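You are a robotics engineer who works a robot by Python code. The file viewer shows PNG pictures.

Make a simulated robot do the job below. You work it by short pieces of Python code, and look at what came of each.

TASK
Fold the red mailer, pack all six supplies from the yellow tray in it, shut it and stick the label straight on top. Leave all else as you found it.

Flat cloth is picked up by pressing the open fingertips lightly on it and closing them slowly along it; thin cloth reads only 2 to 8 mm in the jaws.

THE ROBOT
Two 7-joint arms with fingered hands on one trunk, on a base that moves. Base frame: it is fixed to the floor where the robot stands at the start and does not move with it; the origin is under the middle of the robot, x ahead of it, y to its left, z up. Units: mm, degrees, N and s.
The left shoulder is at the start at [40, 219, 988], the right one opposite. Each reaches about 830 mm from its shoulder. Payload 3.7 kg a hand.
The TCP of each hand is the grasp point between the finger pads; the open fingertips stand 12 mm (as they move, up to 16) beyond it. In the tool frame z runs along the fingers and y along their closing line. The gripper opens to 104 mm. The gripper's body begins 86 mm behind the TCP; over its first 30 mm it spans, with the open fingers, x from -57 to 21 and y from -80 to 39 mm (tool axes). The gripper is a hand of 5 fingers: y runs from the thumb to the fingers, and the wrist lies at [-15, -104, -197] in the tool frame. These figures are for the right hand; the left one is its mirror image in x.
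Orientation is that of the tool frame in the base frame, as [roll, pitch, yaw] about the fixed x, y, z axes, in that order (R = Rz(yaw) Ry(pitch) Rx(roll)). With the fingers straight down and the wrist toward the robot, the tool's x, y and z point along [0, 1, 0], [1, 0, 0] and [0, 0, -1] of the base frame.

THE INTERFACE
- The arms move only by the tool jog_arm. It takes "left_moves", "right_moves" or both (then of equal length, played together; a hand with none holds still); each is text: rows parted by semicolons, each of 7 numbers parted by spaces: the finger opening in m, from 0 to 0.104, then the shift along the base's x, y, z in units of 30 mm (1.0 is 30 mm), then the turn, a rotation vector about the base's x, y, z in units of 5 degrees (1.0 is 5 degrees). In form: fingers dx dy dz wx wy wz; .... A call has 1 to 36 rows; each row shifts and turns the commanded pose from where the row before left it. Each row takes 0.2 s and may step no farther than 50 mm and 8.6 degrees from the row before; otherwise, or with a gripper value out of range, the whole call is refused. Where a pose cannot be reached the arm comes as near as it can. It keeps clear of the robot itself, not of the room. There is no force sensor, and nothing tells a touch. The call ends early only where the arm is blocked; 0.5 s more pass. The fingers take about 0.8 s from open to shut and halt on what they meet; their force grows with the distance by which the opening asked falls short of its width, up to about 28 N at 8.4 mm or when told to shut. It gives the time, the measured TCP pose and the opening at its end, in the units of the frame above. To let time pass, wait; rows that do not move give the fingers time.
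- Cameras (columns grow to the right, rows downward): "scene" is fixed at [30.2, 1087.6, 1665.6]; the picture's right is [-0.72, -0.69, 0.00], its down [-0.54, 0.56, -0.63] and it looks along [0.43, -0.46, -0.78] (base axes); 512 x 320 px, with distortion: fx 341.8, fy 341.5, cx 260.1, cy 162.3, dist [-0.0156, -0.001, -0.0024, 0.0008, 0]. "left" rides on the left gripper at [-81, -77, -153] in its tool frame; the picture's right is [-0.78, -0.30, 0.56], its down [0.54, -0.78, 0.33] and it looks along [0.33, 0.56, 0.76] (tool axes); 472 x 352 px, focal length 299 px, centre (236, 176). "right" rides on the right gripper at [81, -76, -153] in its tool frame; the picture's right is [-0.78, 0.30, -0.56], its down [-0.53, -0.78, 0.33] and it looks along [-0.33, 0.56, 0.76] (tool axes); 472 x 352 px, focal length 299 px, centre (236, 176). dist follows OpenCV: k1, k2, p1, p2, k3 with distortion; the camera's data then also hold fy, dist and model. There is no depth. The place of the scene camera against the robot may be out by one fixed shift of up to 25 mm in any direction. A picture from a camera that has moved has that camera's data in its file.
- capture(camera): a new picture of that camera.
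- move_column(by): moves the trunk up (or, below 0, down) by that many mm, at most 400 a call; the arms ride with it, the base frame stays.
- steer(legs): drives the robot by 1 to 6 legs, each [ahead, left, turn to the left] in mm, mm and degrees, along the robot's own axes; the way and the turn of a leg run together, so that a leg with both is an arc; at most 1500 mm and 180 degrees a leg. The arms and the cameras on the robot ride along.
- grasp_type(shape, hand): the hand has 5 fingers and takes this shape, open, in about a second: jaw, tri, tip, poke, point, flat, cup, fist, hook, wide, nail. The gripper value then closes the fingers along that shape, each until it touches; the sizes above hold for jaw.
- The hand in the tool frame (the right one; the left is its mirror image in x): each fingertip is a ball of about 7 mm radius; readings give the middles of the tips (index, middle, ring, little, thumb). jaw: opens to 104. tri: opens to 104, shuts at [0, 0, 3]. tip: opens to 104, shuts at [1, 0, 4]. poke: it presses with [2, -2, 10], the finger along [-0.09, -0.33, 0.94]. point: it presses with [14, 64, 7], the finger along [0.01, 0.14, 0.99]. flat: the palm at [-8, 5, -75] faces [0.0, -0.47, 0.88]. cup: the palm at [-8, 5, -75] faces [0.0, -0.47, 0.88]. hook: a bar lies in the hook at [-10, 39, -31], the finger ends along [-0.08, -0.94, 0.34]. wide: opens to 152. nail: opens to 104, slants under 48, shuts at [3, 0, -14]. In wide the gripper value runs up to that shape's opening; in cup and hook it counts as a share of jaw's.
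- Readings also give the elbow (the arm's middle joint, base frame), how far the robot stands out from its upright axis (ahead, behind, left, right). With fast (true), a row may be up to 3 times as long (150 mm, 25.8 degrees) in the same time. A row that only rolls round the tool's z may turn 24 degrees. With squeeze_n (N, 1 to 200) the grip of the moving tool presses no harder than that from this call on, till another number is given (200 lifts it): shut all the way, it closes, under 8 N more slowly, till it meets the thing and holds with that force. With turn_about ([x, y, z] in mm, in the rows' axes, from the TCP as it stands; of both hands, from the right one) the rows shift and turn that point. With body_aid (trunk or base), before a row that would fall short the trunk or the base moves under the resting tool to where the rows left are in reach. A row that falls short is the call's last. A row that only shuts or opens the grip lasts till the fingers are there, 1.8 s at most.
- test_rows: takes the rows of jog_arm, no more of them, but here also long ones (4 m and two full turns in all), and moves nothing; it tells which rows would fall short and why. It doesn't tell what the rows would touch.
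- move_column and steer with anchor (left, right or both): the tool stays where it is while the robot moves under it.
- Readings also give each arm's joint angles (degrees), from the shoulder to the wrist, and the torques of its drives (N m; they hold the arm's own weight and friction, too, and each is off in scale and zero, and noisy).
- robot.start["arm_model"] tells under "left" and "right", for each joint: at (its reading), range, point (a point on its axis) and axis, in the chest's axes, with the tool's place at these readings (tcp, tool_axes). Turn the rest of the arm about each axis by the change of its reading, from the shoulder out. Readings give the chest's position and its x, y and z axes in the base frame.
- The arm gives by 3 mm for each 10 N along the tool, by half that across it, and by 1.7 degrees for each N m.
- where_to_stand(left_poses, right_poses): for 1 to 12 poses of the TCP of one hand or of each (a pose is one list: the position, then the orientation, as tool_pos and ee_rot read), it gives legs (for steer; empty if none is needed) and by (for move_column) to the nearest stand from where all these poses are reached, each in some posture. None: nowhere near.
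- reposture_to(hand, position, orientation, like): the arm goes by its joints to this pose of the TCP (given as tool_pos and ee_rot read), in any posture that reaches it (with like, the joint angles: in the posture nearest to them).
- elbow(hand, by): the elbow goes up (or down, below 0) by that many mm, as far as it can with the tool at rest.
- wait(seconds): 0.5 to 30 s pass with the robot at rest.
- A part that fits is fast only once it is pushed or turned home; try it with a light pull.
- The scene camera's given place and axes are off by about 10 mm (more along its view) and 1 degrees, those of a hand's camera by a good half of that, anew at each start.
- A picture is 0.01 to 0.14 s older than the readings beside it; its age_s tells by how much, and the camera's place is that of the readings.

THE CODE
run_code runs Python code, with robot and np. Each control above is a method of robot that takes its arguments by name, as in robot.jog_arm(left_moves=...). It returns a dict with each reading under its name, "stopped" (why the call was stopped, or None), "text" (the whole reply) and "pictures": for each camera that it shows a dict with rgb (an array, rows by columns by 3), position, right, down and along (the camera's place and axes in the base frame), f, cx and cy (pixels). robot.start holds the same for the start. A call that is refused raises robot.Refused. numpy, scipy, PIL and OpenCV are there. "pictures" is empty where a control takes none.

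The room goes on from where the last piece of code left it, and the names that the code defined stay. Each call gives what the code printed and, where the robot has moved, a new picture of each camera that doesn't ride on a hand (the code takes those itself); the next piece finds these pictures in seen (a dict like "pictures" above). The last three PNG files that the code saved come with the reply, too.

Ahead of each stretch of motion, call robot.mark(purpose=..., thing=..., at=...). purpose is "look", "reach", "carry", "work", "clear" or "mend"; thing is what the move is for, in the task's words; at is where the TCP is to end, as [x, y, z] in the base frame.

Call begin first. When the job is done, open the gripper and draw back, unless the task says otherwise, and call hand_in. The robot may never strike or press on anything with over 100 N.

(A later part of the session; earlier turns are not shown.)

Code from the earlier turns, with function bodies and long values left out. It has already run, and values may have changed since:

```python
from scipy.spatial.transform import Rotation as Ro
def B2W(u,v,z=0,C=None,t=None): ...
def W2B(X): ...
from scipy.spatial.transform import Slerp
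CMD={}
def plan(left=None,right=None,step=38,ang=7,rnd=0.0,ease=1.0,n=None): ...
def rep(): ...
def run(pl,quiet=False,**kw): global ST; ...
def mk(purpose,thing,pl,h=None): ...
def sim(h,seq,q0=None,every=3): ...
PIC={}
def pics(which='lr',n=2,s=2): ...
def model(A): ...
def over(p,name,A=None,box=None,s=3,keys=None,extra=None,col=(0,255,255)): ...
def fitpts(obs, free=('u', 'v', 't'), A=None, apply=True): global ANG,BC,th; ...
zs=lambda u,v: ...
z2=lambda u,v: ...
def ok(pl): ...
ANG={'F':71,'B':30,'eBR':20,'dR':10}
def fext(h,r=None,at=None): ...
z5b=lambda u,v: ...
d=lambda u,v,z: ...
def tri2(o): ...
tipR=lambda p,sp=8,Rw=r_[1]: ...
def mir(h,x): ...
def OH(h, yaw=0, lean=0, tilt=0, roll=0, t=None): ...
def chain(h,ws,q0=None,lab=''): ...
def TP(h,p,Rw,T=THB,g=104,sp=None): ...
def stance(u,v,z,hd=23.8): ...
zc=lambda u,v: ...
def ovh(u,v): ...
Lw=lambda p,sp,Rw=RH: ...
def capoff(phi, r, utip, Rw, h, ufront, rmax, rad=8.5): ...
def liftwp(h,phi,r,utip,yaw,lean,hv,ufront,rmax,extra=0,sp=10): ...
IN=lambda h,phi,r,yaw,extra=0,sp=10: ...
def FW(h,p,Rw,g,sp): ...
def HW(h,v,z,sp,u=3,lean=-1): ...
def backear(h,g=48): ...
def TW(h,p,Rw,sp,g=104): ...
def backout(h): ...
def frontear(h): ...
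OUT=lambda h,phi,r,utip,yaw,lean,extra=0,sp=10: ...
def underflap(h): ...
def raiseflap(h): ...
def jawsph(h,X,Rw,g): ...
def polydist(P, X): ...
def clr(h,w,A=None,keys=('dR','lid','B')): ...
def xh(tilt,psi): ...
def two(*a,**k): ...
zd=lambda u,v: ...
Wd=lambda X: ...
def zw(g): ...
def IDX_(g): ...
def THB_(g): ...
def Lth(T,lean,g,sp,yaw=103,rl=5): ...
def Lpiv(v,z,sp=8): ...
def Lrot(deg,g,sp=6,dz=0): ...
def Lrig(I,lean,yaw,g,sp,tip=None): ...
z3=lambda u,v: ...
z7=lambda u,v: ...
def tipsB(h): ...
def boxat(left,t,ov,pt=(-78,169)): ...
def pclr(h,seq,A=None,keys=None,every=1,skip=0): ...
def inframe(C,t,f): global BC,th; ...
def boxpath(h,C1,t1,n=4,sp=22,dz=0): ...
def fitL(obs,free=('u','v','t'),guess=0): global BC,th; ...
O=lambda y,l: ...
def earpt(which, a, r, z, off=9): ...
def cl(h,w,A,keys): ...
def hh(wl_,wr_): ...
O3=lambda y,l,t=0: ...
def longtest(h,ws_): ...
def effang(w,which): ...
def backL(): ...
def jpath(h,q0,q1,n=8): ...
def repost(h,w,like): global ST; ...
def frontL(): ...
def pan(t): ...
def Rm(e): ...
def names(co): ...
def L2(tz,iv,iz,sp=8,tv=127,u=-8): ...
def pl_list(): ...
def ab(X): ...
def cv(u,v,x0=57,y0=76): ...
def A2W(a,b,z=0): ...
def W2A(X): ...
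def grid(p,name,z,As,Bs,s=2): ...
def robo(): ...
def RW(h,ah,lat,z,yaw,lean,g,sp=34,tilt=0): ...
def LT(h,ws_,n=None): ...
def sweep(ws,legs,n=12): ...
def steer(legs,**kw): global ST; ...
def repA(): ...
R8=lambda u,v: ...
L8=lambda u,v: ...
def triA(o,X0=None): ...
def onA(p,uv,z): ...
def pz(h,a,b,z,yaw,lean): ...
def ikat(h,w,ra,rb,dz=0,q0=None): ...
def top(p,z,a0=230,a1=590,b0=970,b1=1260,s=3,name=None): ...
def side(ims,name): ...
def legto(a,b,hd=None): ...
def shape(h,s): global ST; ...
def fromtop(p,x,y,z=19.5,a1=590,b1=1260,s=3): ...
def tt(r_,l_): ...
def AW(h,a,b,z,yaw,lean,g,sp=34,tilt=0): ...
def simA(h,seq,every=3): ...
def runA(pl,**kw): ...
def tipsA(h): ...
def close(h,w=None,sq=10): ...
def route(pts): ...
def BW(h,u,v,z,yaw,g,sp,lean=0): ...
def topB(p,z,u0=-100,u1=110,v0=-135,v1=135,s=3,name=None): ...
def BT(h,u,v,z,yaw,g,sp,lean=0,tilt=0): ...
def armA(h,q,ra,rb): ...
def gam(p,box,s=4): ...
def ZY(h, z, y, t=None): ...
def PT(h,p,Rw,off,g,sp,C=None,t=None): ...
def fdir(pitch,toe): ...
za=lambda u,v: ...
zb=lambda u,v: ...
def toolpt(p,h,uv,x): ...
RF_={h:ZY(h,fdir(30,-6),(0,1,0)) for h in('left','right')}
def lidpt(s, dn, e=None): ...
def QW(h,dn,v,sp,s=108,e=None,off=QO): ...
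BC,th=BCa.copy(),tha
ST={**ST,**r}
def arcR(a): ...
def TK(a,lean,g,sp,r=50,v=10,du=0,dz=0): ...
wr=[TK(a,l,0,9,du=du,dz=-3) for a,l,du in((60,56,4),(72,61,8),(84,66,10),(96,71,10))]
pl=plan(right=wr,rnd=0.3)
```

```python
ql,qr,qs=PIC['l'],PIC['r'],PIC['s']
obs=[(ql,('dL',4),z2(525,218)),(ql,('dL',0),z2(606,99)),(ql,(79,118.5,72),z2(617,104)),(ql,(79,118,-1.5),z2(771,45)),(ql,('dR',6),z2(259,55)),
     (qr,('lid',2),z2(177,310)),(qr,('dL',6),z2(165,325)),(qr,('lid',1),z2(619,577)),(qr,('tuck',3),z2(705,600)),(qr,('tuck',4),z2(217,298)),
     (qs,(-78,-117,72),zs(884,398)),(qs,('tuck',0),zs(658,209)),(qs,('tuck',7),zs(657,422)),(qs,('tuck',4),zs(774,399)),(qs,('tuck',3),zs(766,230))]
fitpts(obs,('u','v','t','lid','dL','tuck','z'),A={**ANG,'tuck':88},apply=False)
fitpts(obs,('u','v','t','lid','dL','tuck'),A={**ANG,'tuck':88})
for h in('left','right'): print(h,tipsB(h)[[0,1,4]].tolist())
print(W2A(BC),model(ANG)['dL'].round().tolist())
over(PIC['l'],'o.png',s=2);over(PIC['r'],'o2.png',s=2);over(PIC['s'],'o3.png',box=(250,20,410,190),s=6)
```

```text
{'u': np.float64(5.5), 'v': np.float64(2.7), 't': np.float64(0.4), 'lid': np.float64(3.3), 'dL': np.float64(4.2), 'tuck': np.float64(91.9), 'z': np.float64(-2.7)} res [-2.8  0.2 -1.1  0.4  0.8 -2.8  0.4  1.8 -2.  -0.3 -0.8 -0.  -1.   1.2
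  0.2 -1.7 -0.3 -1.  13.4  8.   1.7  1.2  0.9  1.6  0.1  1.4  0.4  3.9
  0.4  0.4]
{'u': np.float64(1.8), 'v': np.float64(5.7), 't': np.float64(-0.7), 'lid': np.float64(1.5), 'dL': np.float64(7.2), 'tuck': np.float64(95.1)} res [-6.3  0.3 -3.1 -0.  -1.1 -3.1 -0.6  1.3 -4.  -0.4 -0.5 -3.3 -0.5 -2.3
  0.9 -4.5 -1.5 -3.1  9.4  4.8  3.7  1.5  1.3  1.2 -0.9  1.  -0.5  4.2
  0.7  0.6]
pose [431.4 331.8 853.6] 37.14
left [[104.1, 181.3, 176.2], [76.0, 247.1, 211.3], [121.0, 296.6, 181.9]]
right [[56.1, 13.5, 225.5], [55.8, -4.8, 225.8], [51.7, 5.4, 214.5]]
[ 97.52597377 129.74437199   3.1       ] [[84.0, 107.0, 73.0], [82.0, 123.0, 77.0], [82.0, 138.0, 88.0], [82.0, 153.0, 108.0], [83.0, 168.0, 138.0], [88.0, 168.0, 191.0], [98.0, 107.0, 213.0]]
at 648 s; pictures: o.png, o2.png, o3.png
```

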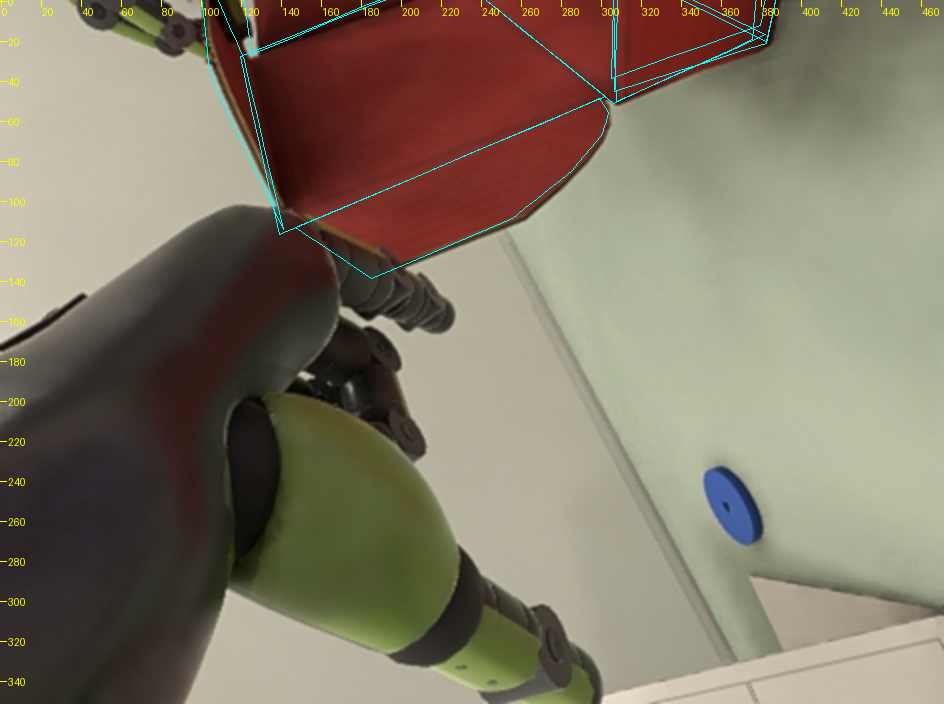

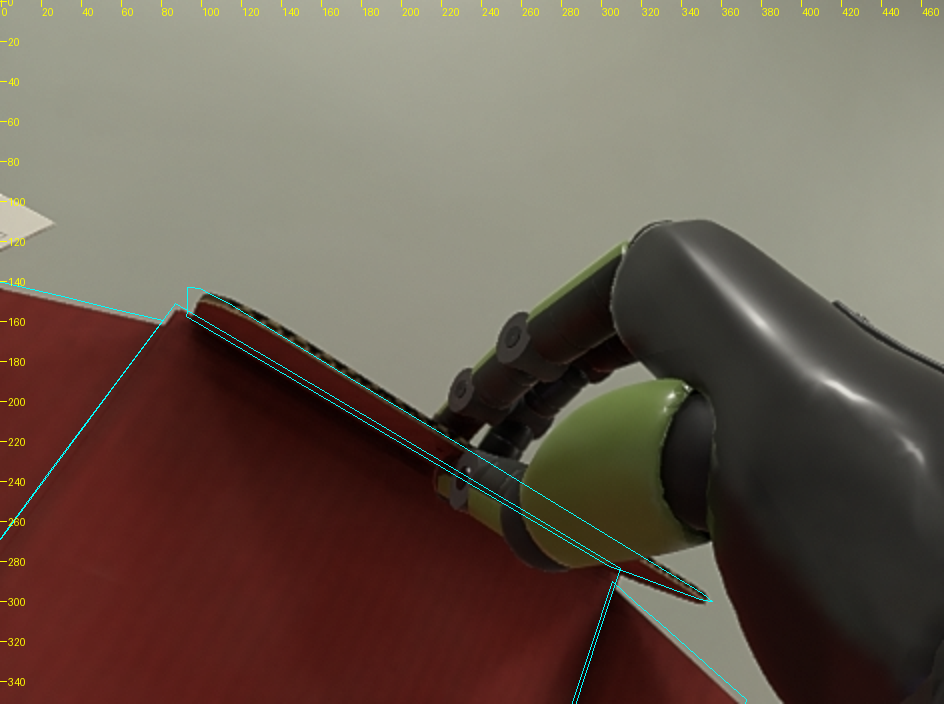

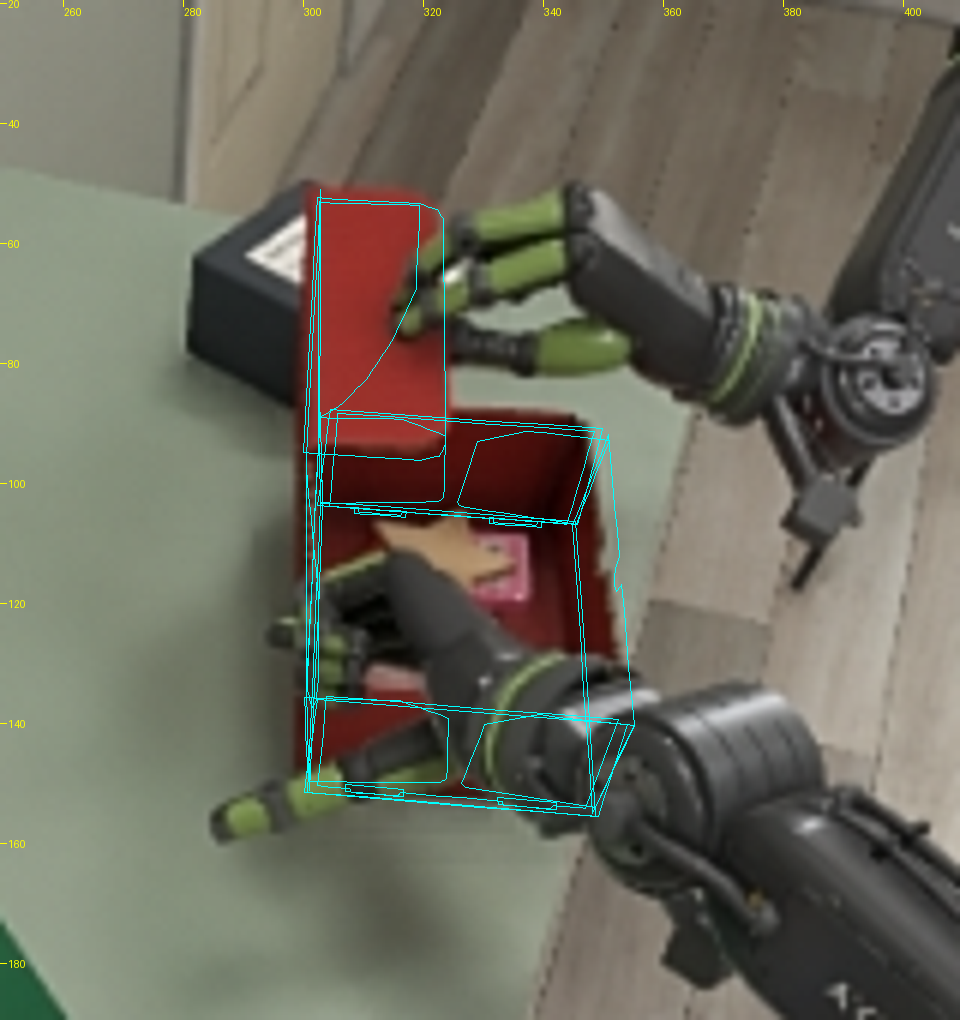

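```python
BC=np.array([433.5,326.2,853.6]);th=np.radians(37.82);ANG.update(lid=1.8,dL=0,dR=59,tuck=92)
RF_['left']=ZY('left',fdir(30,-1),(0,1,0));Q2=(2.5,58,-23)
print(W2B(CMD['left'][0]+CMD['left'][1]@mir('left',Q2)),lidpt(108,0))
path=[(-1,175,6),(1,167,4),(8,162,4),(19,159,6)]+[(61.5*np.sin(np.radians(a)),107+61.5*np.cos(np.radians(a))-6,8) for a in (30,42,55)]
pl=plan(left=[QW('left',*p,off=Q2) for p in path],rnd=0.3)
print([hh(w,(CMD['right'][0],CMD['right'][1],3)) for w in pl['left']][::3])
ok(pl);mk('work','mailer dust flaps',pl);run(pl)
print(fext('left').round(1),fext('right').round(1),ST['left_fingertips'][0])
pics('lrs')
```

```text
[ 84.10539262 188.45797363 185.76703001] (np.float64(93.56908478860693), np.float64(177.65478683899667))
[151, 139, 130, 122, 110]
t 653.9
left tip tcpB [ 67.4 196.1 173.1] err [ 3.6  1.5 -0.2] [ 0.1 -0.   0.3] w 104.2 idx [ 69.5 137.7 171.1] thb [ 67.5 255.2 172.5] q [ 85  55 -86 115  36 -42 -14] elb [-202.  571.  282.]
right tri tcpB [ 52.4   9.2 220.8] err [-1.7 -0.8  6.3] [ 0.2 -1.3  0.2] w 0.0 idx [ 57.6  17.8 223.9] thb [ 53.2   7.9 212.6] q [  91   27 -114  103  -34  -74  122] elb [-310. -241.  297.]
[0.8 1.8 0.8] [1.6 0.1 8.3] [-0.8, 58.5, 1.6]
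at 654 s; pictures: scene, left.png, right.png, scene.png
```

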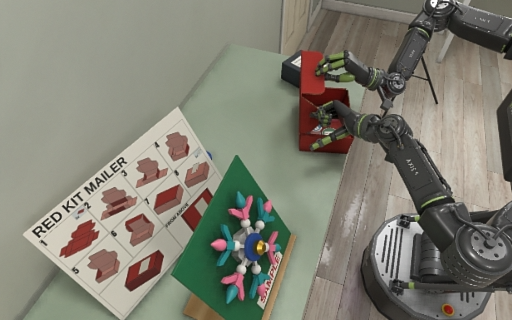

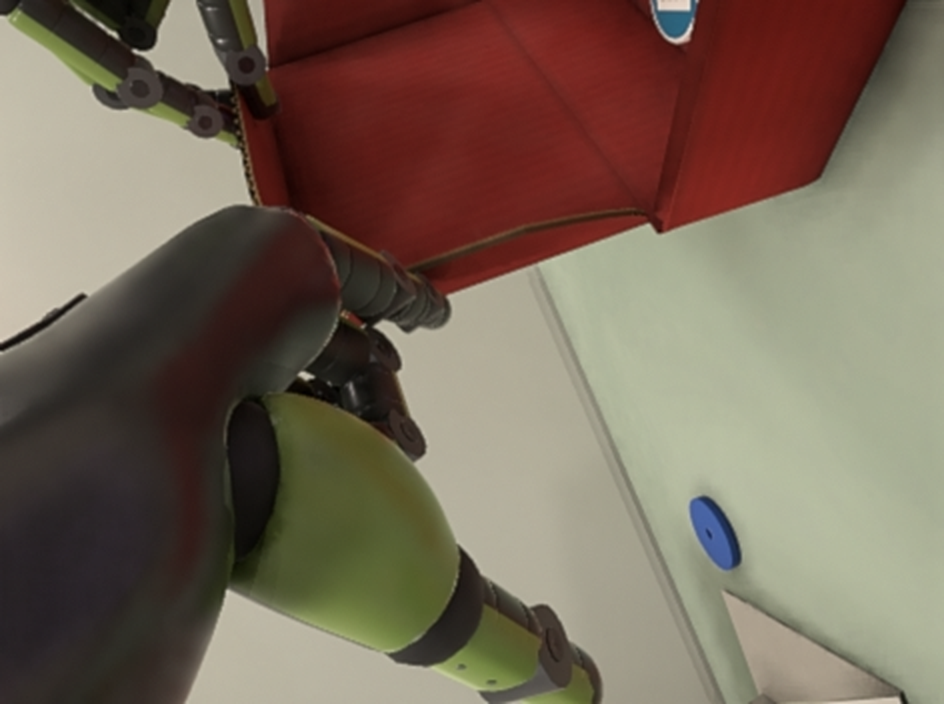

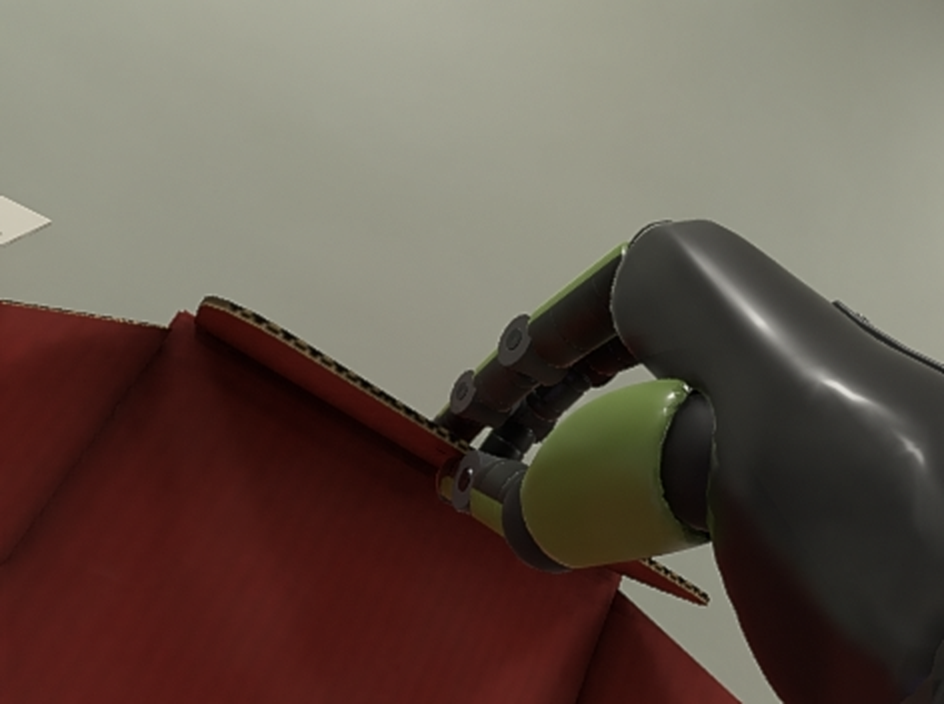

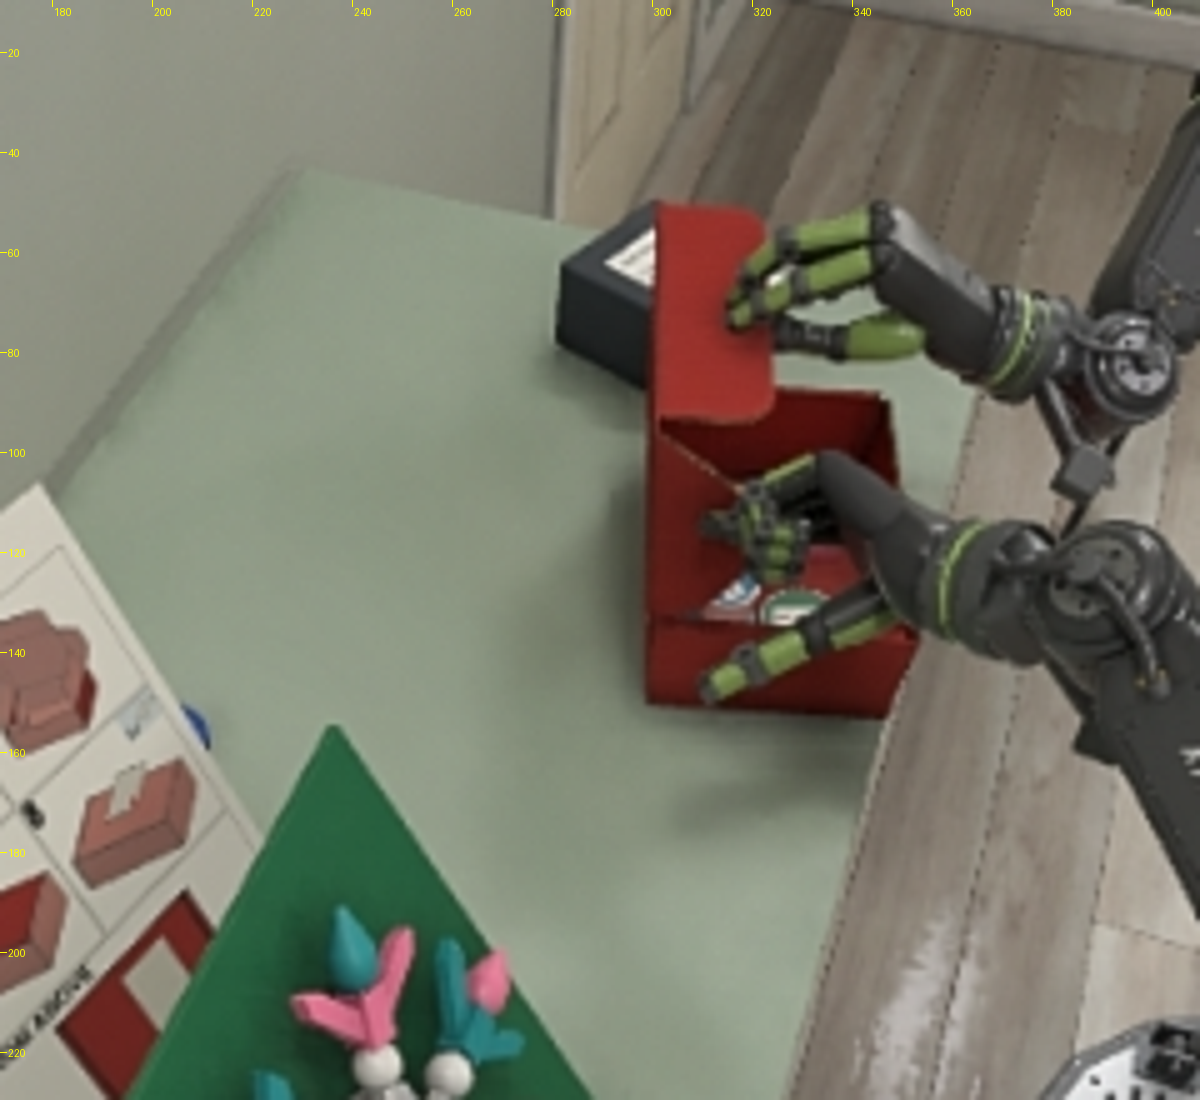

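```python
path=[(56,127,9),(60,117,9),(61,106,8)]
pl=plan(left=[QW('left',*p,off=Q2) for p in path],rnd=0.3)
print([hh(w,(CMD['right'][0],CMD['right'][1],3)) for w in pl['left']])
ok(pl);mk('work','mailer dust flaps',pl);run(pl)
print(fext('left').round(1),fext('right').round(1),ST['left_fingertips'][0])
pics('lrs')
ql,qr,qs=PIC['l'],PIC['r'],PIC['s']
```

```text
[96, 87, 79, 72, 68]
t 655.6
left tip tcpB [ 53.8 164.5 174.3] err [0.5 0.2 0. ] [ 0.  -0.   0.3] w 94.5 idx [ 56.2 107.4 172.8] thb [ 53.8 223.5 173.7] q [ 84  50 -84 115  33 -47 -10] elb [-185.  550.  280.]
right tri tcpB [ 52.5   9.  220.9] err [-1.6 -1.   6.4] [ 0.3 -1.2  0.4] w 0.0 idx [ 57.7  17.7 224. ] thb [ 53.3   7.7 212.6] q [  91   27 -114  103  -34  -74  122] elb [-311. -237.  296.]
[0.6 2.7 0.4] [ 1.9 -0.2  8.7] [-0.2, 57.1, 1.7]
at 658 s; pictures: scene, left.png, right.png, scene.png
```

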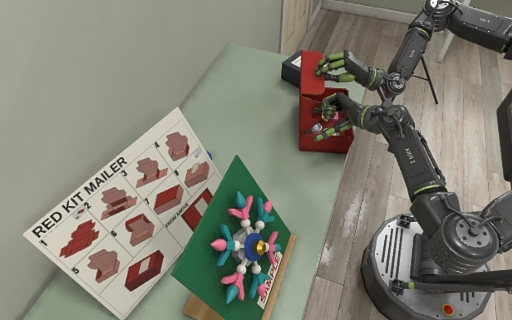

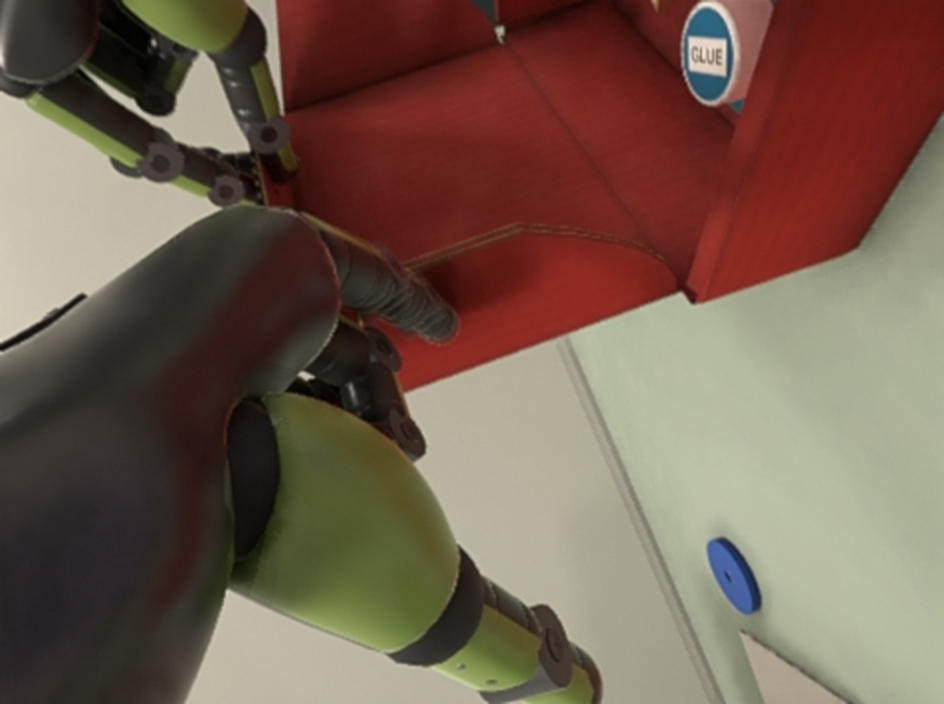

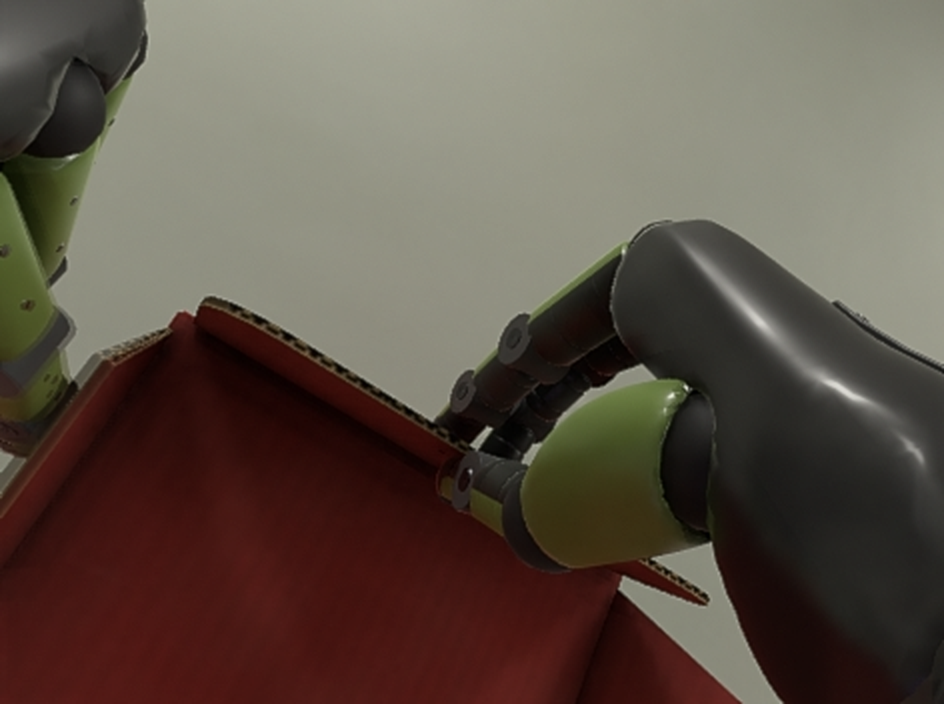

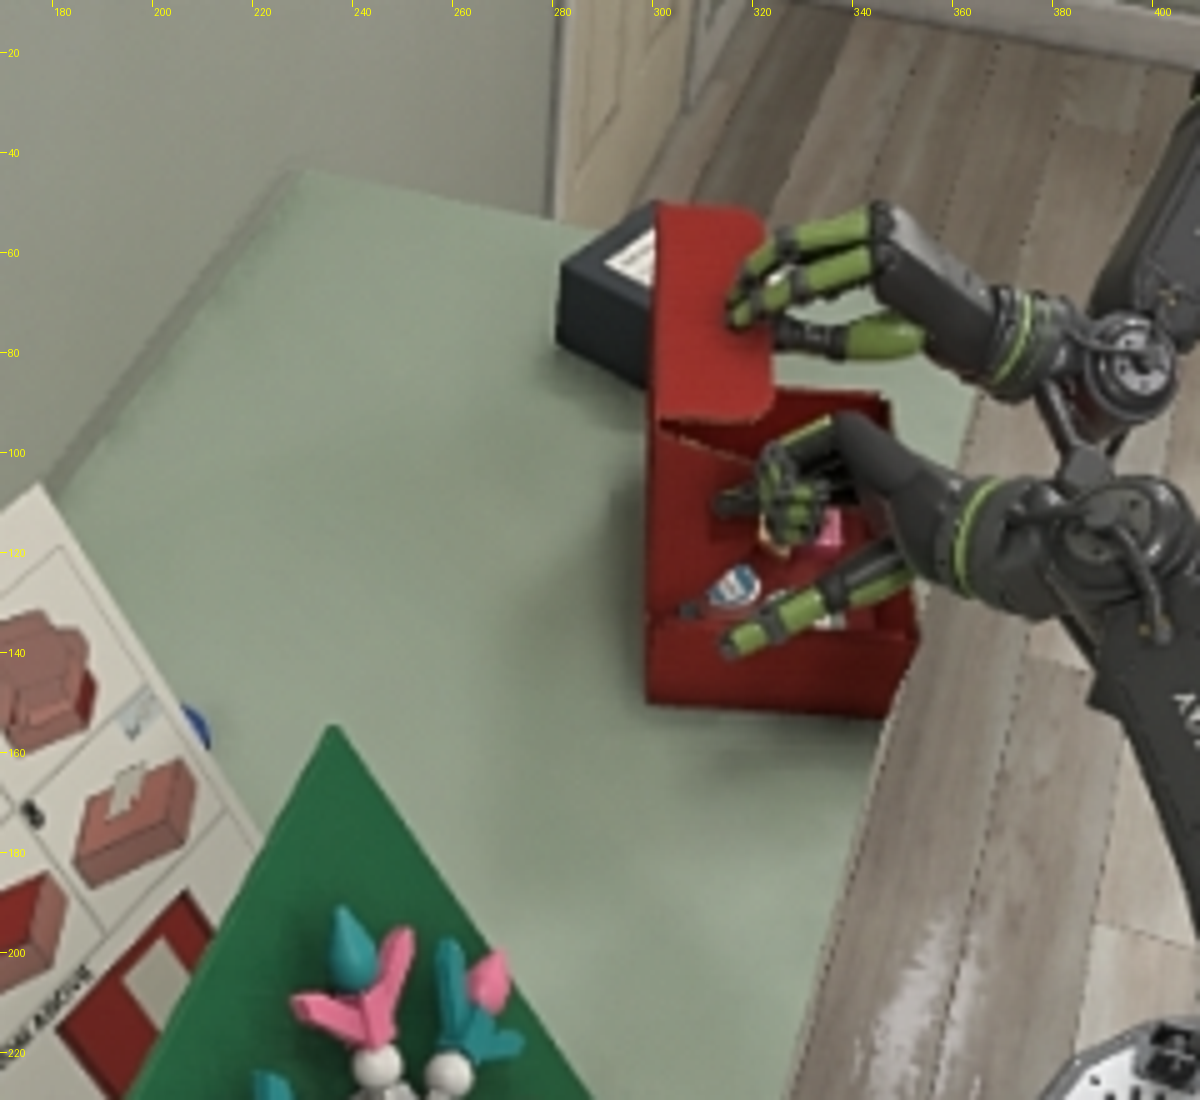

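```python
obs=[(ql,('dL',4),z2(521,229)),(ql,('dL',0),z2(680,288)),(ql,(79,118.5,72),z2(695,304)),(ql,(79,118,-1.5),z2(859,247)),(ql,('dR',6),z2(285,113)),(ql,('dR',0),z2(503,36)),
     (qr,('lid',2),z2(179,311)),(qr,('dL',6),z2(168,331)),(qr,('dL',5),z2(103,357)),(qr,('lid',1),z2(620,579)),(qr,('tuck',3),z2(707,602)),
     (qs,(-78,-117,72),zs(884,395)),(qs,('tuck',0),zs(658,207)),(qs,('tuck',7),zs(657,418)),(qs,(79,118.5,-1.5),zs(646,702)),(qs,(-79,118.5,-1.5),zs(887,717)),(qs,(-79,118,72),zs(917,637))]
fitpts(obs,('u','v','t','lid','dL','tuck','z','B'),A={**ANG,'dL':98},apply=False)
fitpts(obs,('u','v','t','lid','dL','tuck'),A={**ANG,'dL':98})
for h in('left','right'): print(h,tipsB(h)[[0,1,4]].tolist())
print(W2A(BC))
over(PIC['l'],'o.png',s=2);over(PIC['r'],'o2.png',s=2);over(PIC['s'],'o3.png',box=(250,20,410,190),s=6)
```

```text
{'u': np.float64(8.9), 'v': np.float64(-3.6), 't': np.float64(1.9), 'lid': np.float64(-5.1), 'dL': np.float64(84.3), 'tuck': np.float64(94.1), 'z': np.float64(-4.1), 'B': np.float64(89.8)} res [ 0.3  7.7  1.2 -4.   2.7  0.6  1.2  1.3  0.5  4.5  0.3  1.7  1.2  0.1
  2.3  0.5  1.1 -0.3  0.9 -2.6  2.   0.3 -0.5  0.4  0.3  1.6  1.4  1.7
  0.6  1.7  1.6  1.1  0.5  1.4]
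{'u': np.float64(6.5), 'v': np.float64(-3.5), 't': np.float64(2.9), 'lid': np.float64(4.7), 'dL': np.float64(84.9), 'tuck': np.float64(95.0)} res [-0.5  8.5 -2.6  2.1  0.3  0.1  0.5  0.2 -2.4  6.5 -1.5  9.3  2.5 -7.3
  3.6 -6.7  1.6 -2.1  1.2 -7.5  1.3  0.4 -0.1 -0.7  0.4  0.8  2.8  1.1
  2.1  1.3  3.2  0.1  2.2  0.3]
pose [440.8 327.4 853.6] 40.72
left [[55.3, 108.3, 172.8], [19.6, 171.1, 205.1], [58.7, 224.3, 173.7]]
right [[52.2, 18.5, 224.0], [50.2, -1.5, 225.1], [47.3, 8.8, 212.6]]
[104.34186776 121.98948805   3.1       ]
at 658 s; pictures: o.png, o2.png, o3.png
```

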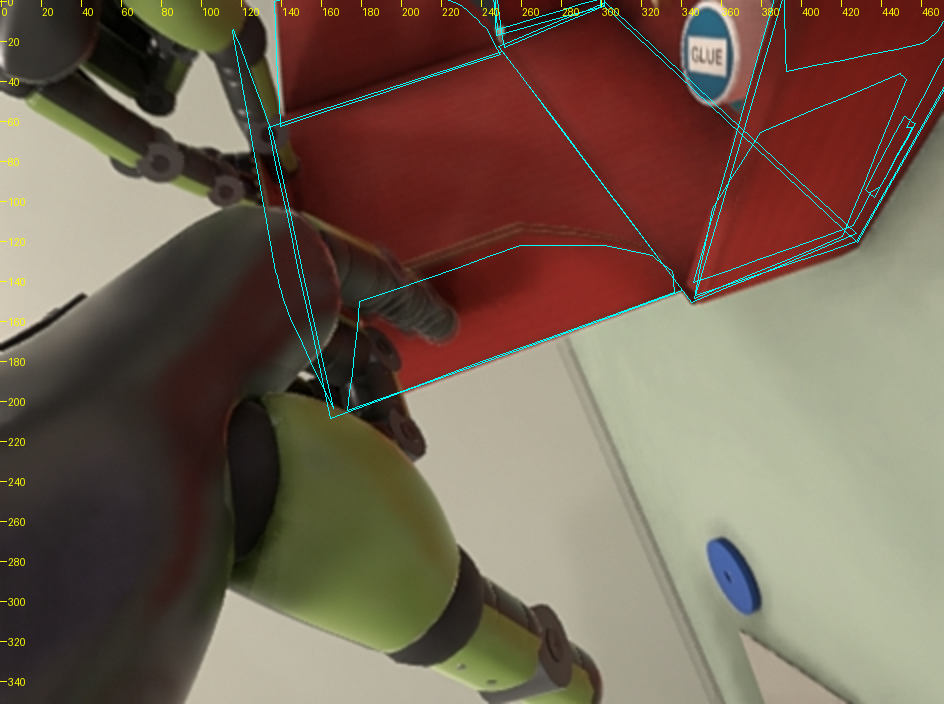

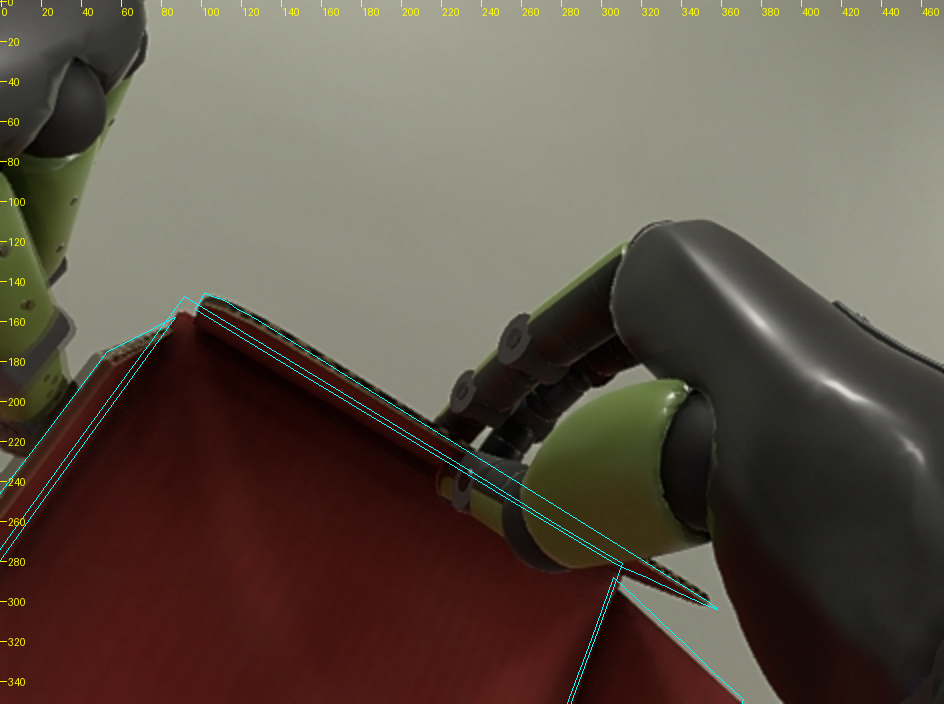

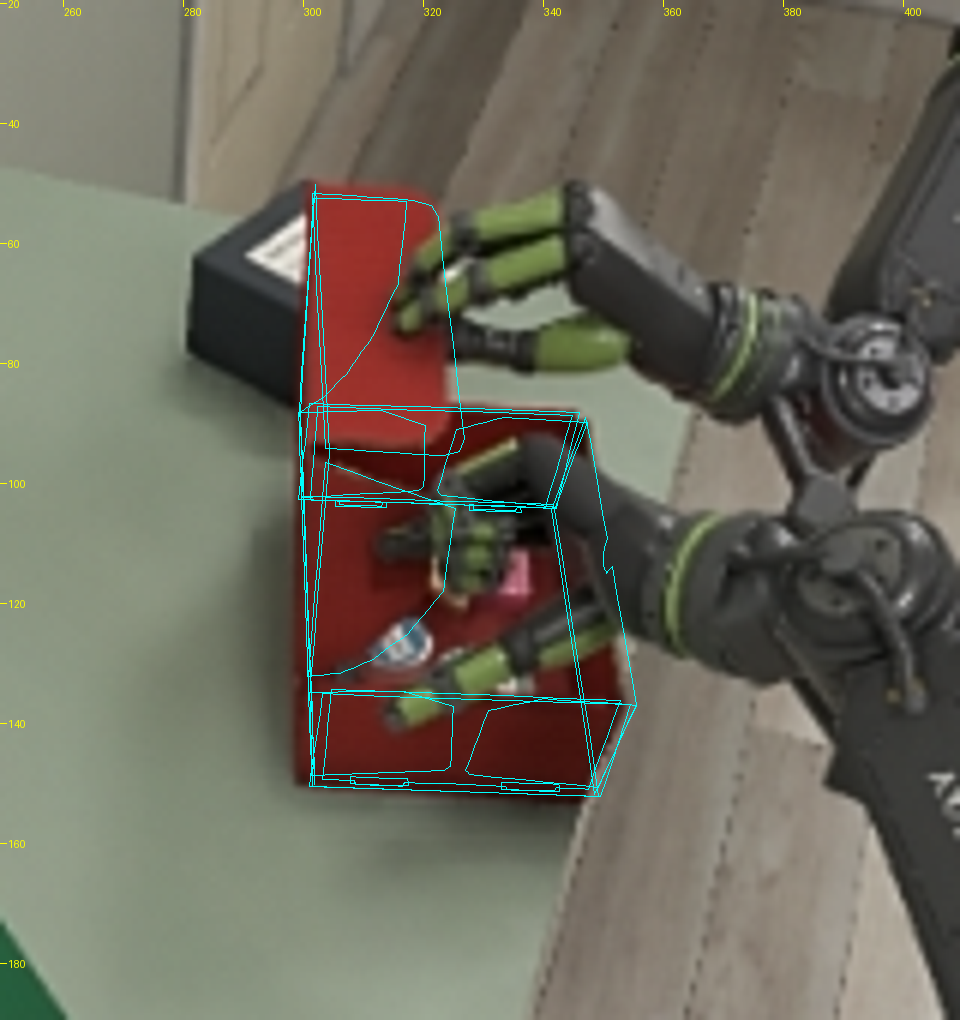

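```python
BCf,thf=BC.copy(),th
BC=np.array([433.5,326.2,853.6]);th=np.radians(37.82);ANG.update(lid=1.8,B=83,dL=57,dR=59,tuck=48)
wl=[QW('left',*p,off=Q2) for p in ((57,124,10),(52,140,10),(48,151,8))]
c=wl[-1];wl.append((c[0]+[0,0,.1],c[1],104,0.1/15))
w1=[TK(76,63,0,12,du=9),TK(56,55,26,12,du=7),TK(46,50,46,12,du=5),TK(46,48,56,26,r=100,du=3)]
BC=np.array([438.,327.,853.6]);th=np.radians(39.0)
RF_={h:ZY(h,fdir(30,-1),(0,1,0)) for h in('left','right')}
Rm1=Slerp([0,1],Ro.from_matrix([w1[-1][1],RF_['right']]))
w2=[(B2W(0,-95,290),Rm1(0.35).as_matrix(),75,38),(B2W(15,-210,235),Rm1(0.8).as_matrix(),100,36),QW('right',48,160,22,off=Q2)]
pl=plan(left=wl,right=w1+w2,rnd=0.5)
pclr('right',pl['right'],skip=6);print([hh(a,b) for a,b in zip(pl['left'],pl['right'])][::2]);sim('right',pl['right'],every=4)
print([W2B(w[0]).round().tolist() for w in pl['left'][:8]])
ok(pl)
```

```text
right 21 {'tuck': (25, 13), 'dR': (8, 20)}
[74, 100, 121, 154, 193, 224, 245, 265, 286, 286, 285]
   0 [ 77  30 -93 104 -35 -64 105] e0 elb [-335. -240.  231.] wr [-171.    1.  195.]
   4 [ 76  27 -70 106   4 -63  69] e0 elb [-326. -232.  236.] wr [-166.    1.  317.]
   8 [ 79  44 -66 113  21 -48  47] e0 elb [-390. -294.  258.] wr [-202.  -87.  346.]
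   12 [ 91  59 -84 103  68 -16 -13] e0 elb [-459. -332.  303.] wr [-195. -208.  338.]
   16 [ 64  50 -42  82 106 -49 -95] e0 elb [-434. -310.  216.] wr [-161. -304.  324.]
   20 [  63   33  -29   60   94  -67 -122] e0 elb [-368. -256.  189.] wr [ -98. -320.  286.]
[[54.0, 170.0, 174.0], [56.0, 180.0, 174.0], [59.0, 190.0, 174.0], [62.0, 199.0, 173.0], [65.0, 206.0, 173.0], [66.0, 210.0, 173.0], [66.0, 210.0, 173.0], [66.0, 210.0, 173.0]]
at 660 s; pictures: scene
```

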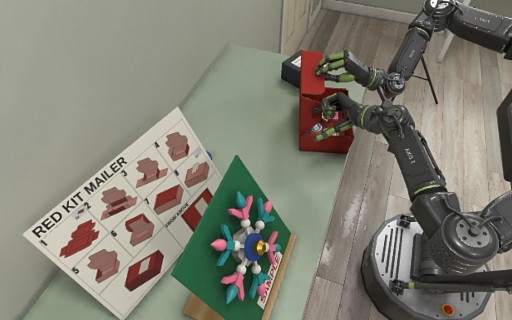

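```python
wl=[(w[0],w[1],w[2],15) for w in wl[:3]];c=wl[-1];wl.append((c[0]+[0,0,.1],c[1],104,0.1/18))
w1[0]=(w1[0][0],w1[0][1],0,6)
pd=lambda a:Ro.from_rotvec(np.radians(a)*d(-0.35,0.94,0)).as_matrix()
w2=[(B2W(0,-95,288),pd(14)@Rm1(0.35).as_matrix(),75,38),(B2W(15,-210,235),pd(14)@Rm1(0.8).as_matrix(),100,36),QW('right',48,162,22,off=Q2)]
pl=plan(left=wl,right=w1+w2,rnd=0.5)
pclr('right',pl['right'],skip=7);sim('right',pl['right'],every=3)
ok(pl);mk('reach','mailer dust flaps',pl,'right');run(pl)
shape('right','tip')
pics('lrs')
over(PIC['l'],'o.png',s=2);over(PIC['r'],'o2.png',s=2)
```

```text
right 24 {'tuck': (18, 15), 'dR': (10, 23)}
   0 [ 76  29 -93 103 -37 -64 106] e0 elb [-335. -239.  226.] wr [-171.    1.  187.]
   3 [ 65  28 -71 106 -24 -57  82] e0 elb [-345. -229.  181.] wr [-171.    1.  235.]
   6 [ 72  26 -64 106   4 -64  64] e0 elb [-326. -225.  218.] wr [-168.    1.  320.]
   9 [ 78  36 -63 111  23 -60  49] e0 elb [-355. -266.  253.] wr [-192.  -49.  363.]
   12 [ 85  47 -66 107  51 -48  17] e0 elb [-400. -304.  287.] wr [-190. -127.  390.]
   15 [ 84  51 -65  96  81 -43 -31] e0 elb [-424. -316.  283.] wr [-172. -205.  386.]
   18 [ 76  48 -51  80  98 -58 -75] e0 elb [-412. -307.  255.] wr [-146. -279.  375.]
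   21 [  66   39  -38   68   98  -64 -106] e0 elb [-387. -280.  211.] wr [-116. -311.  320.]
   23 [  63   33  -30   60   95  -67 -123] e0 elb [-369. -258.  191.] wr [ -98. -322.  286.]
t 668.2
left tip tcpB [ 69.  211.2 172.9] err [ 2.5  1.  -0.3] [ 0.1 -0.   0.2] w 97.4 idx [ 72.  153.4 170.8] thb [ 70.3 270.2 172.4] q [ 84  58 -85 115  38 -40 -16] elb [-203.  591.  282.]
right tri tcpB [  65.7 -221.   172.3] err [-0.5 -0.6 -0.8] [ 0.3  0.1 -0. ] w 98.1 idx [  63.9 -163.4  163.5] thb [  66.7 -282.1  170.5] q [  99   44 -112   60  -10   42   30] elb [-388. -293.  330.]
right tip [[-0.6, 57.8, 3.0], [-8.0, -2.9, -41.9], [-24.7, -7.0, -53.9], [-36.3, -7.9, -61.8], [0.7, -61.1, 2.6]] 91.4
at 671 s; pictures: scene, scene.png, o.png, o2.png
```

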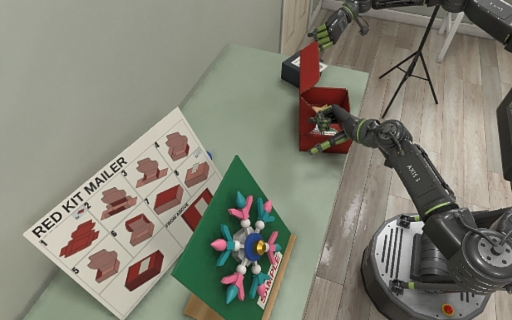

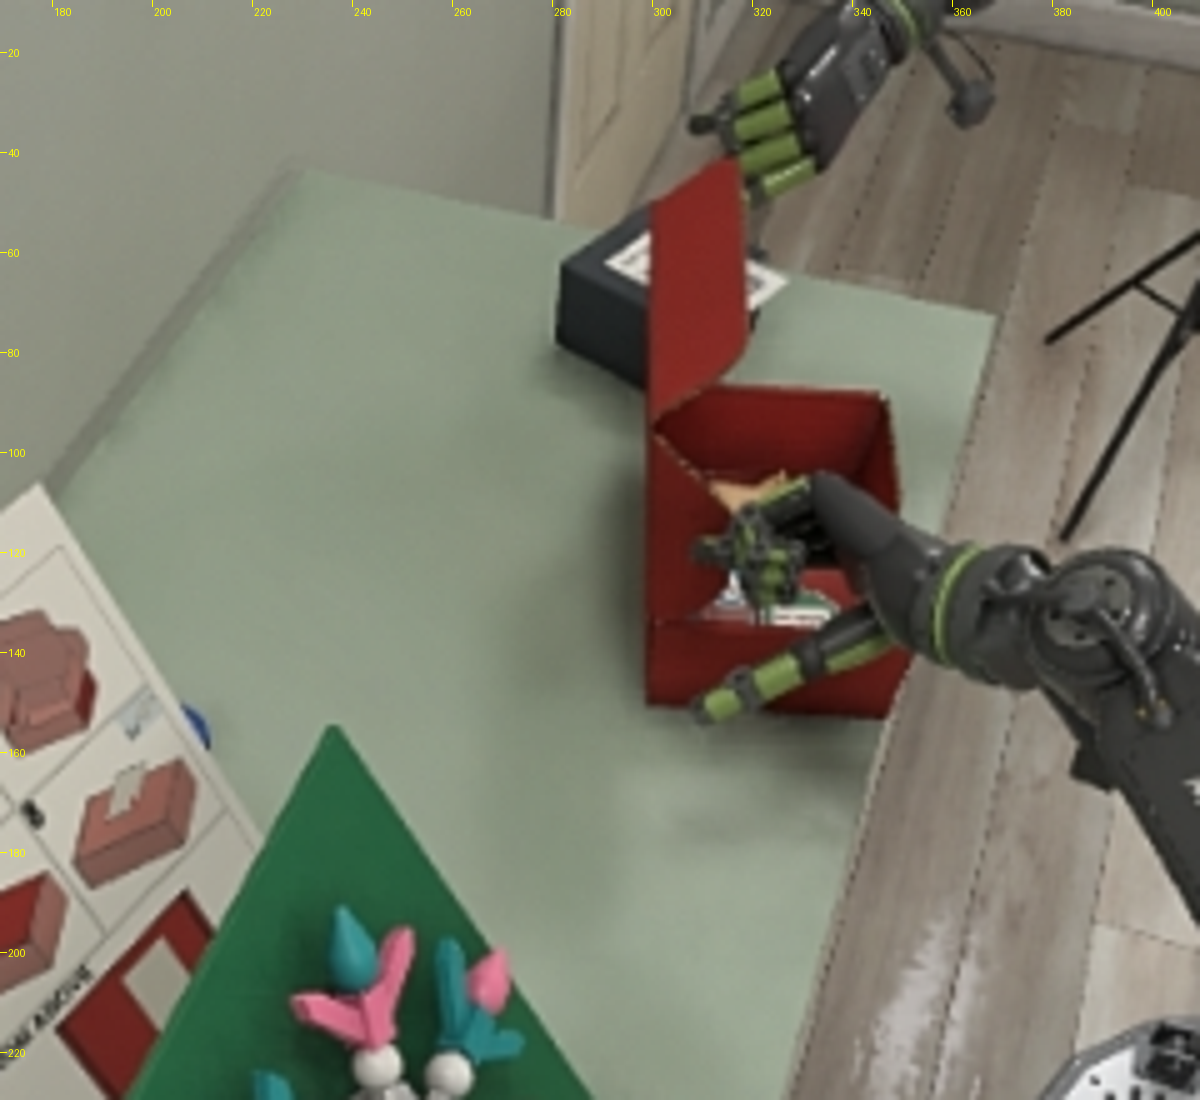

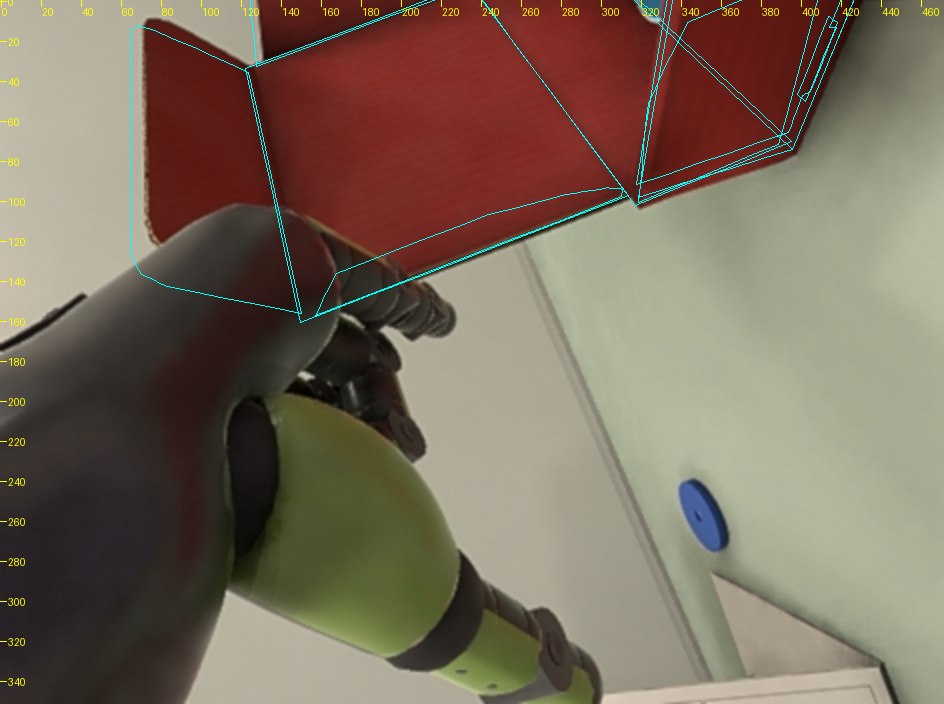

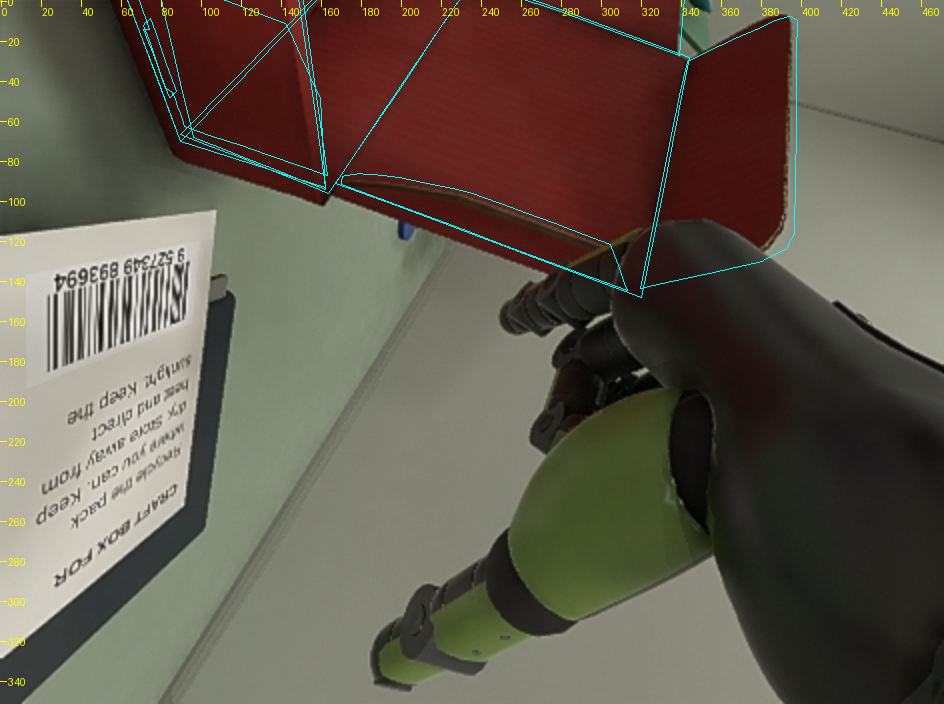

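```python
ql,qr,qs=PIC['l'],PIC['r'],PIC['s']
obs=[(ql,(79,118.5,72),z2(641,209)),(ql,(79,118,-1.5),z2(798,153)),(ql,('dR',6),z2(263,62)),(ql,('tuck',0),z2(250,67)),(ql,('dL',4),z2(506,239)),(ql,('dL',0),z2(626,197)),
     (qr,(79,-118.5,72),z2(325,206)),(qr,(79,-118,-1.5),z2(174,156)),(qr,('lid',2),z2(689,58)),(qr,('dR',4),z2(464,198)),(qr,('dR',5),z2(607,247)),(qr,('tuck',4),z2(792,22)),
     (qs,(-78,-117,72),zs(884,395)),(qs,('tuck',0),zs(652,205)),(qs,('tuck',7),zs(653,423)),(qs,(79,118.5,-1.5),zs(646,703)),(qs,(-79,118.5,-1.5),zs(887,718)),(qs,('tuck',3),zs(739,162))]
fitpts(obs,('u','v','t','lid','dL','dR','tuck','z','B'),A={**ANG,'dL':46},apply=False)
z0=BC[2];fitpts(obs,('u','v','t','lid','dL','dR','tuck','z'),A={**ANG,'dL':46})
for h in('left','right'): print(h,tipsB(h)[[0,4]].tolist())
print(W2A(BC),BC[2]-z0)
over(PIC['l'],'o.png',s=2);over(PIC['r'],'o2.png',s=2)
```

```text
{'u': np.float64(4.5), 'v': np.float64(-2.1), 't': np.float64(0.1), 'lid': np.float64(0.4), 'dL': np.float64(47.6), 'dR': np.float64(59.2), 'tuck': np.float64(47.8), 'z': np.float64(-2.5), 'B': np.float64(85.1)} res [-0.5 -0.3 -2.1  2.8 -1.4  1.4  0.9  1.8 -0.2  0.1 -1.1 -0.7 -1.7 -2.1
  0.2  0.2 -1.3 -0.  -0.2 -0.5 -2.4  0.   0.7 -0.4  0.1  0.2  1.1  1.1
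  0.9 -0.2  0.3  0.9  1.3  0.7  0.1 -1. ]
{'u': np.float64(3.6), 'v': np.float64(-2.6), 't': np.float64(0.3), 'lid': np.float64(2.9), 'dL': np.float64(47.6), 'dR': np.float64(60.3), 'tuck': np.float64(47.7), 'z': np.float64(-2.1)} res [-0.9 -1.6 -2.2  1.4 -1.3  1.9  0.9  2.3 -0.   0.  -1.5  0.3 -1.6 -2.3
  0.2 -0.  -1.2  0.1 -0.4 -0.2 -2.8 -0.2  0.7 -0.4  0.3 -0.1  0.9  1.
  0.9 -0.3  0.7  0.8  1.8  0.5 -0.  -1. ]
pose [442.4 327.2 851.5] 39.29
left [[68.9, 155.7, 172.8], [67.8, 272.5, 174.4]]
right [[67.6, -161.0, 174.2], [64.4, -279.9, 173.5]]
[105.78113013 121.1503191    0.97951052] -2.1204894811304484
at 671 s; pictures: o.png, o2.png
```

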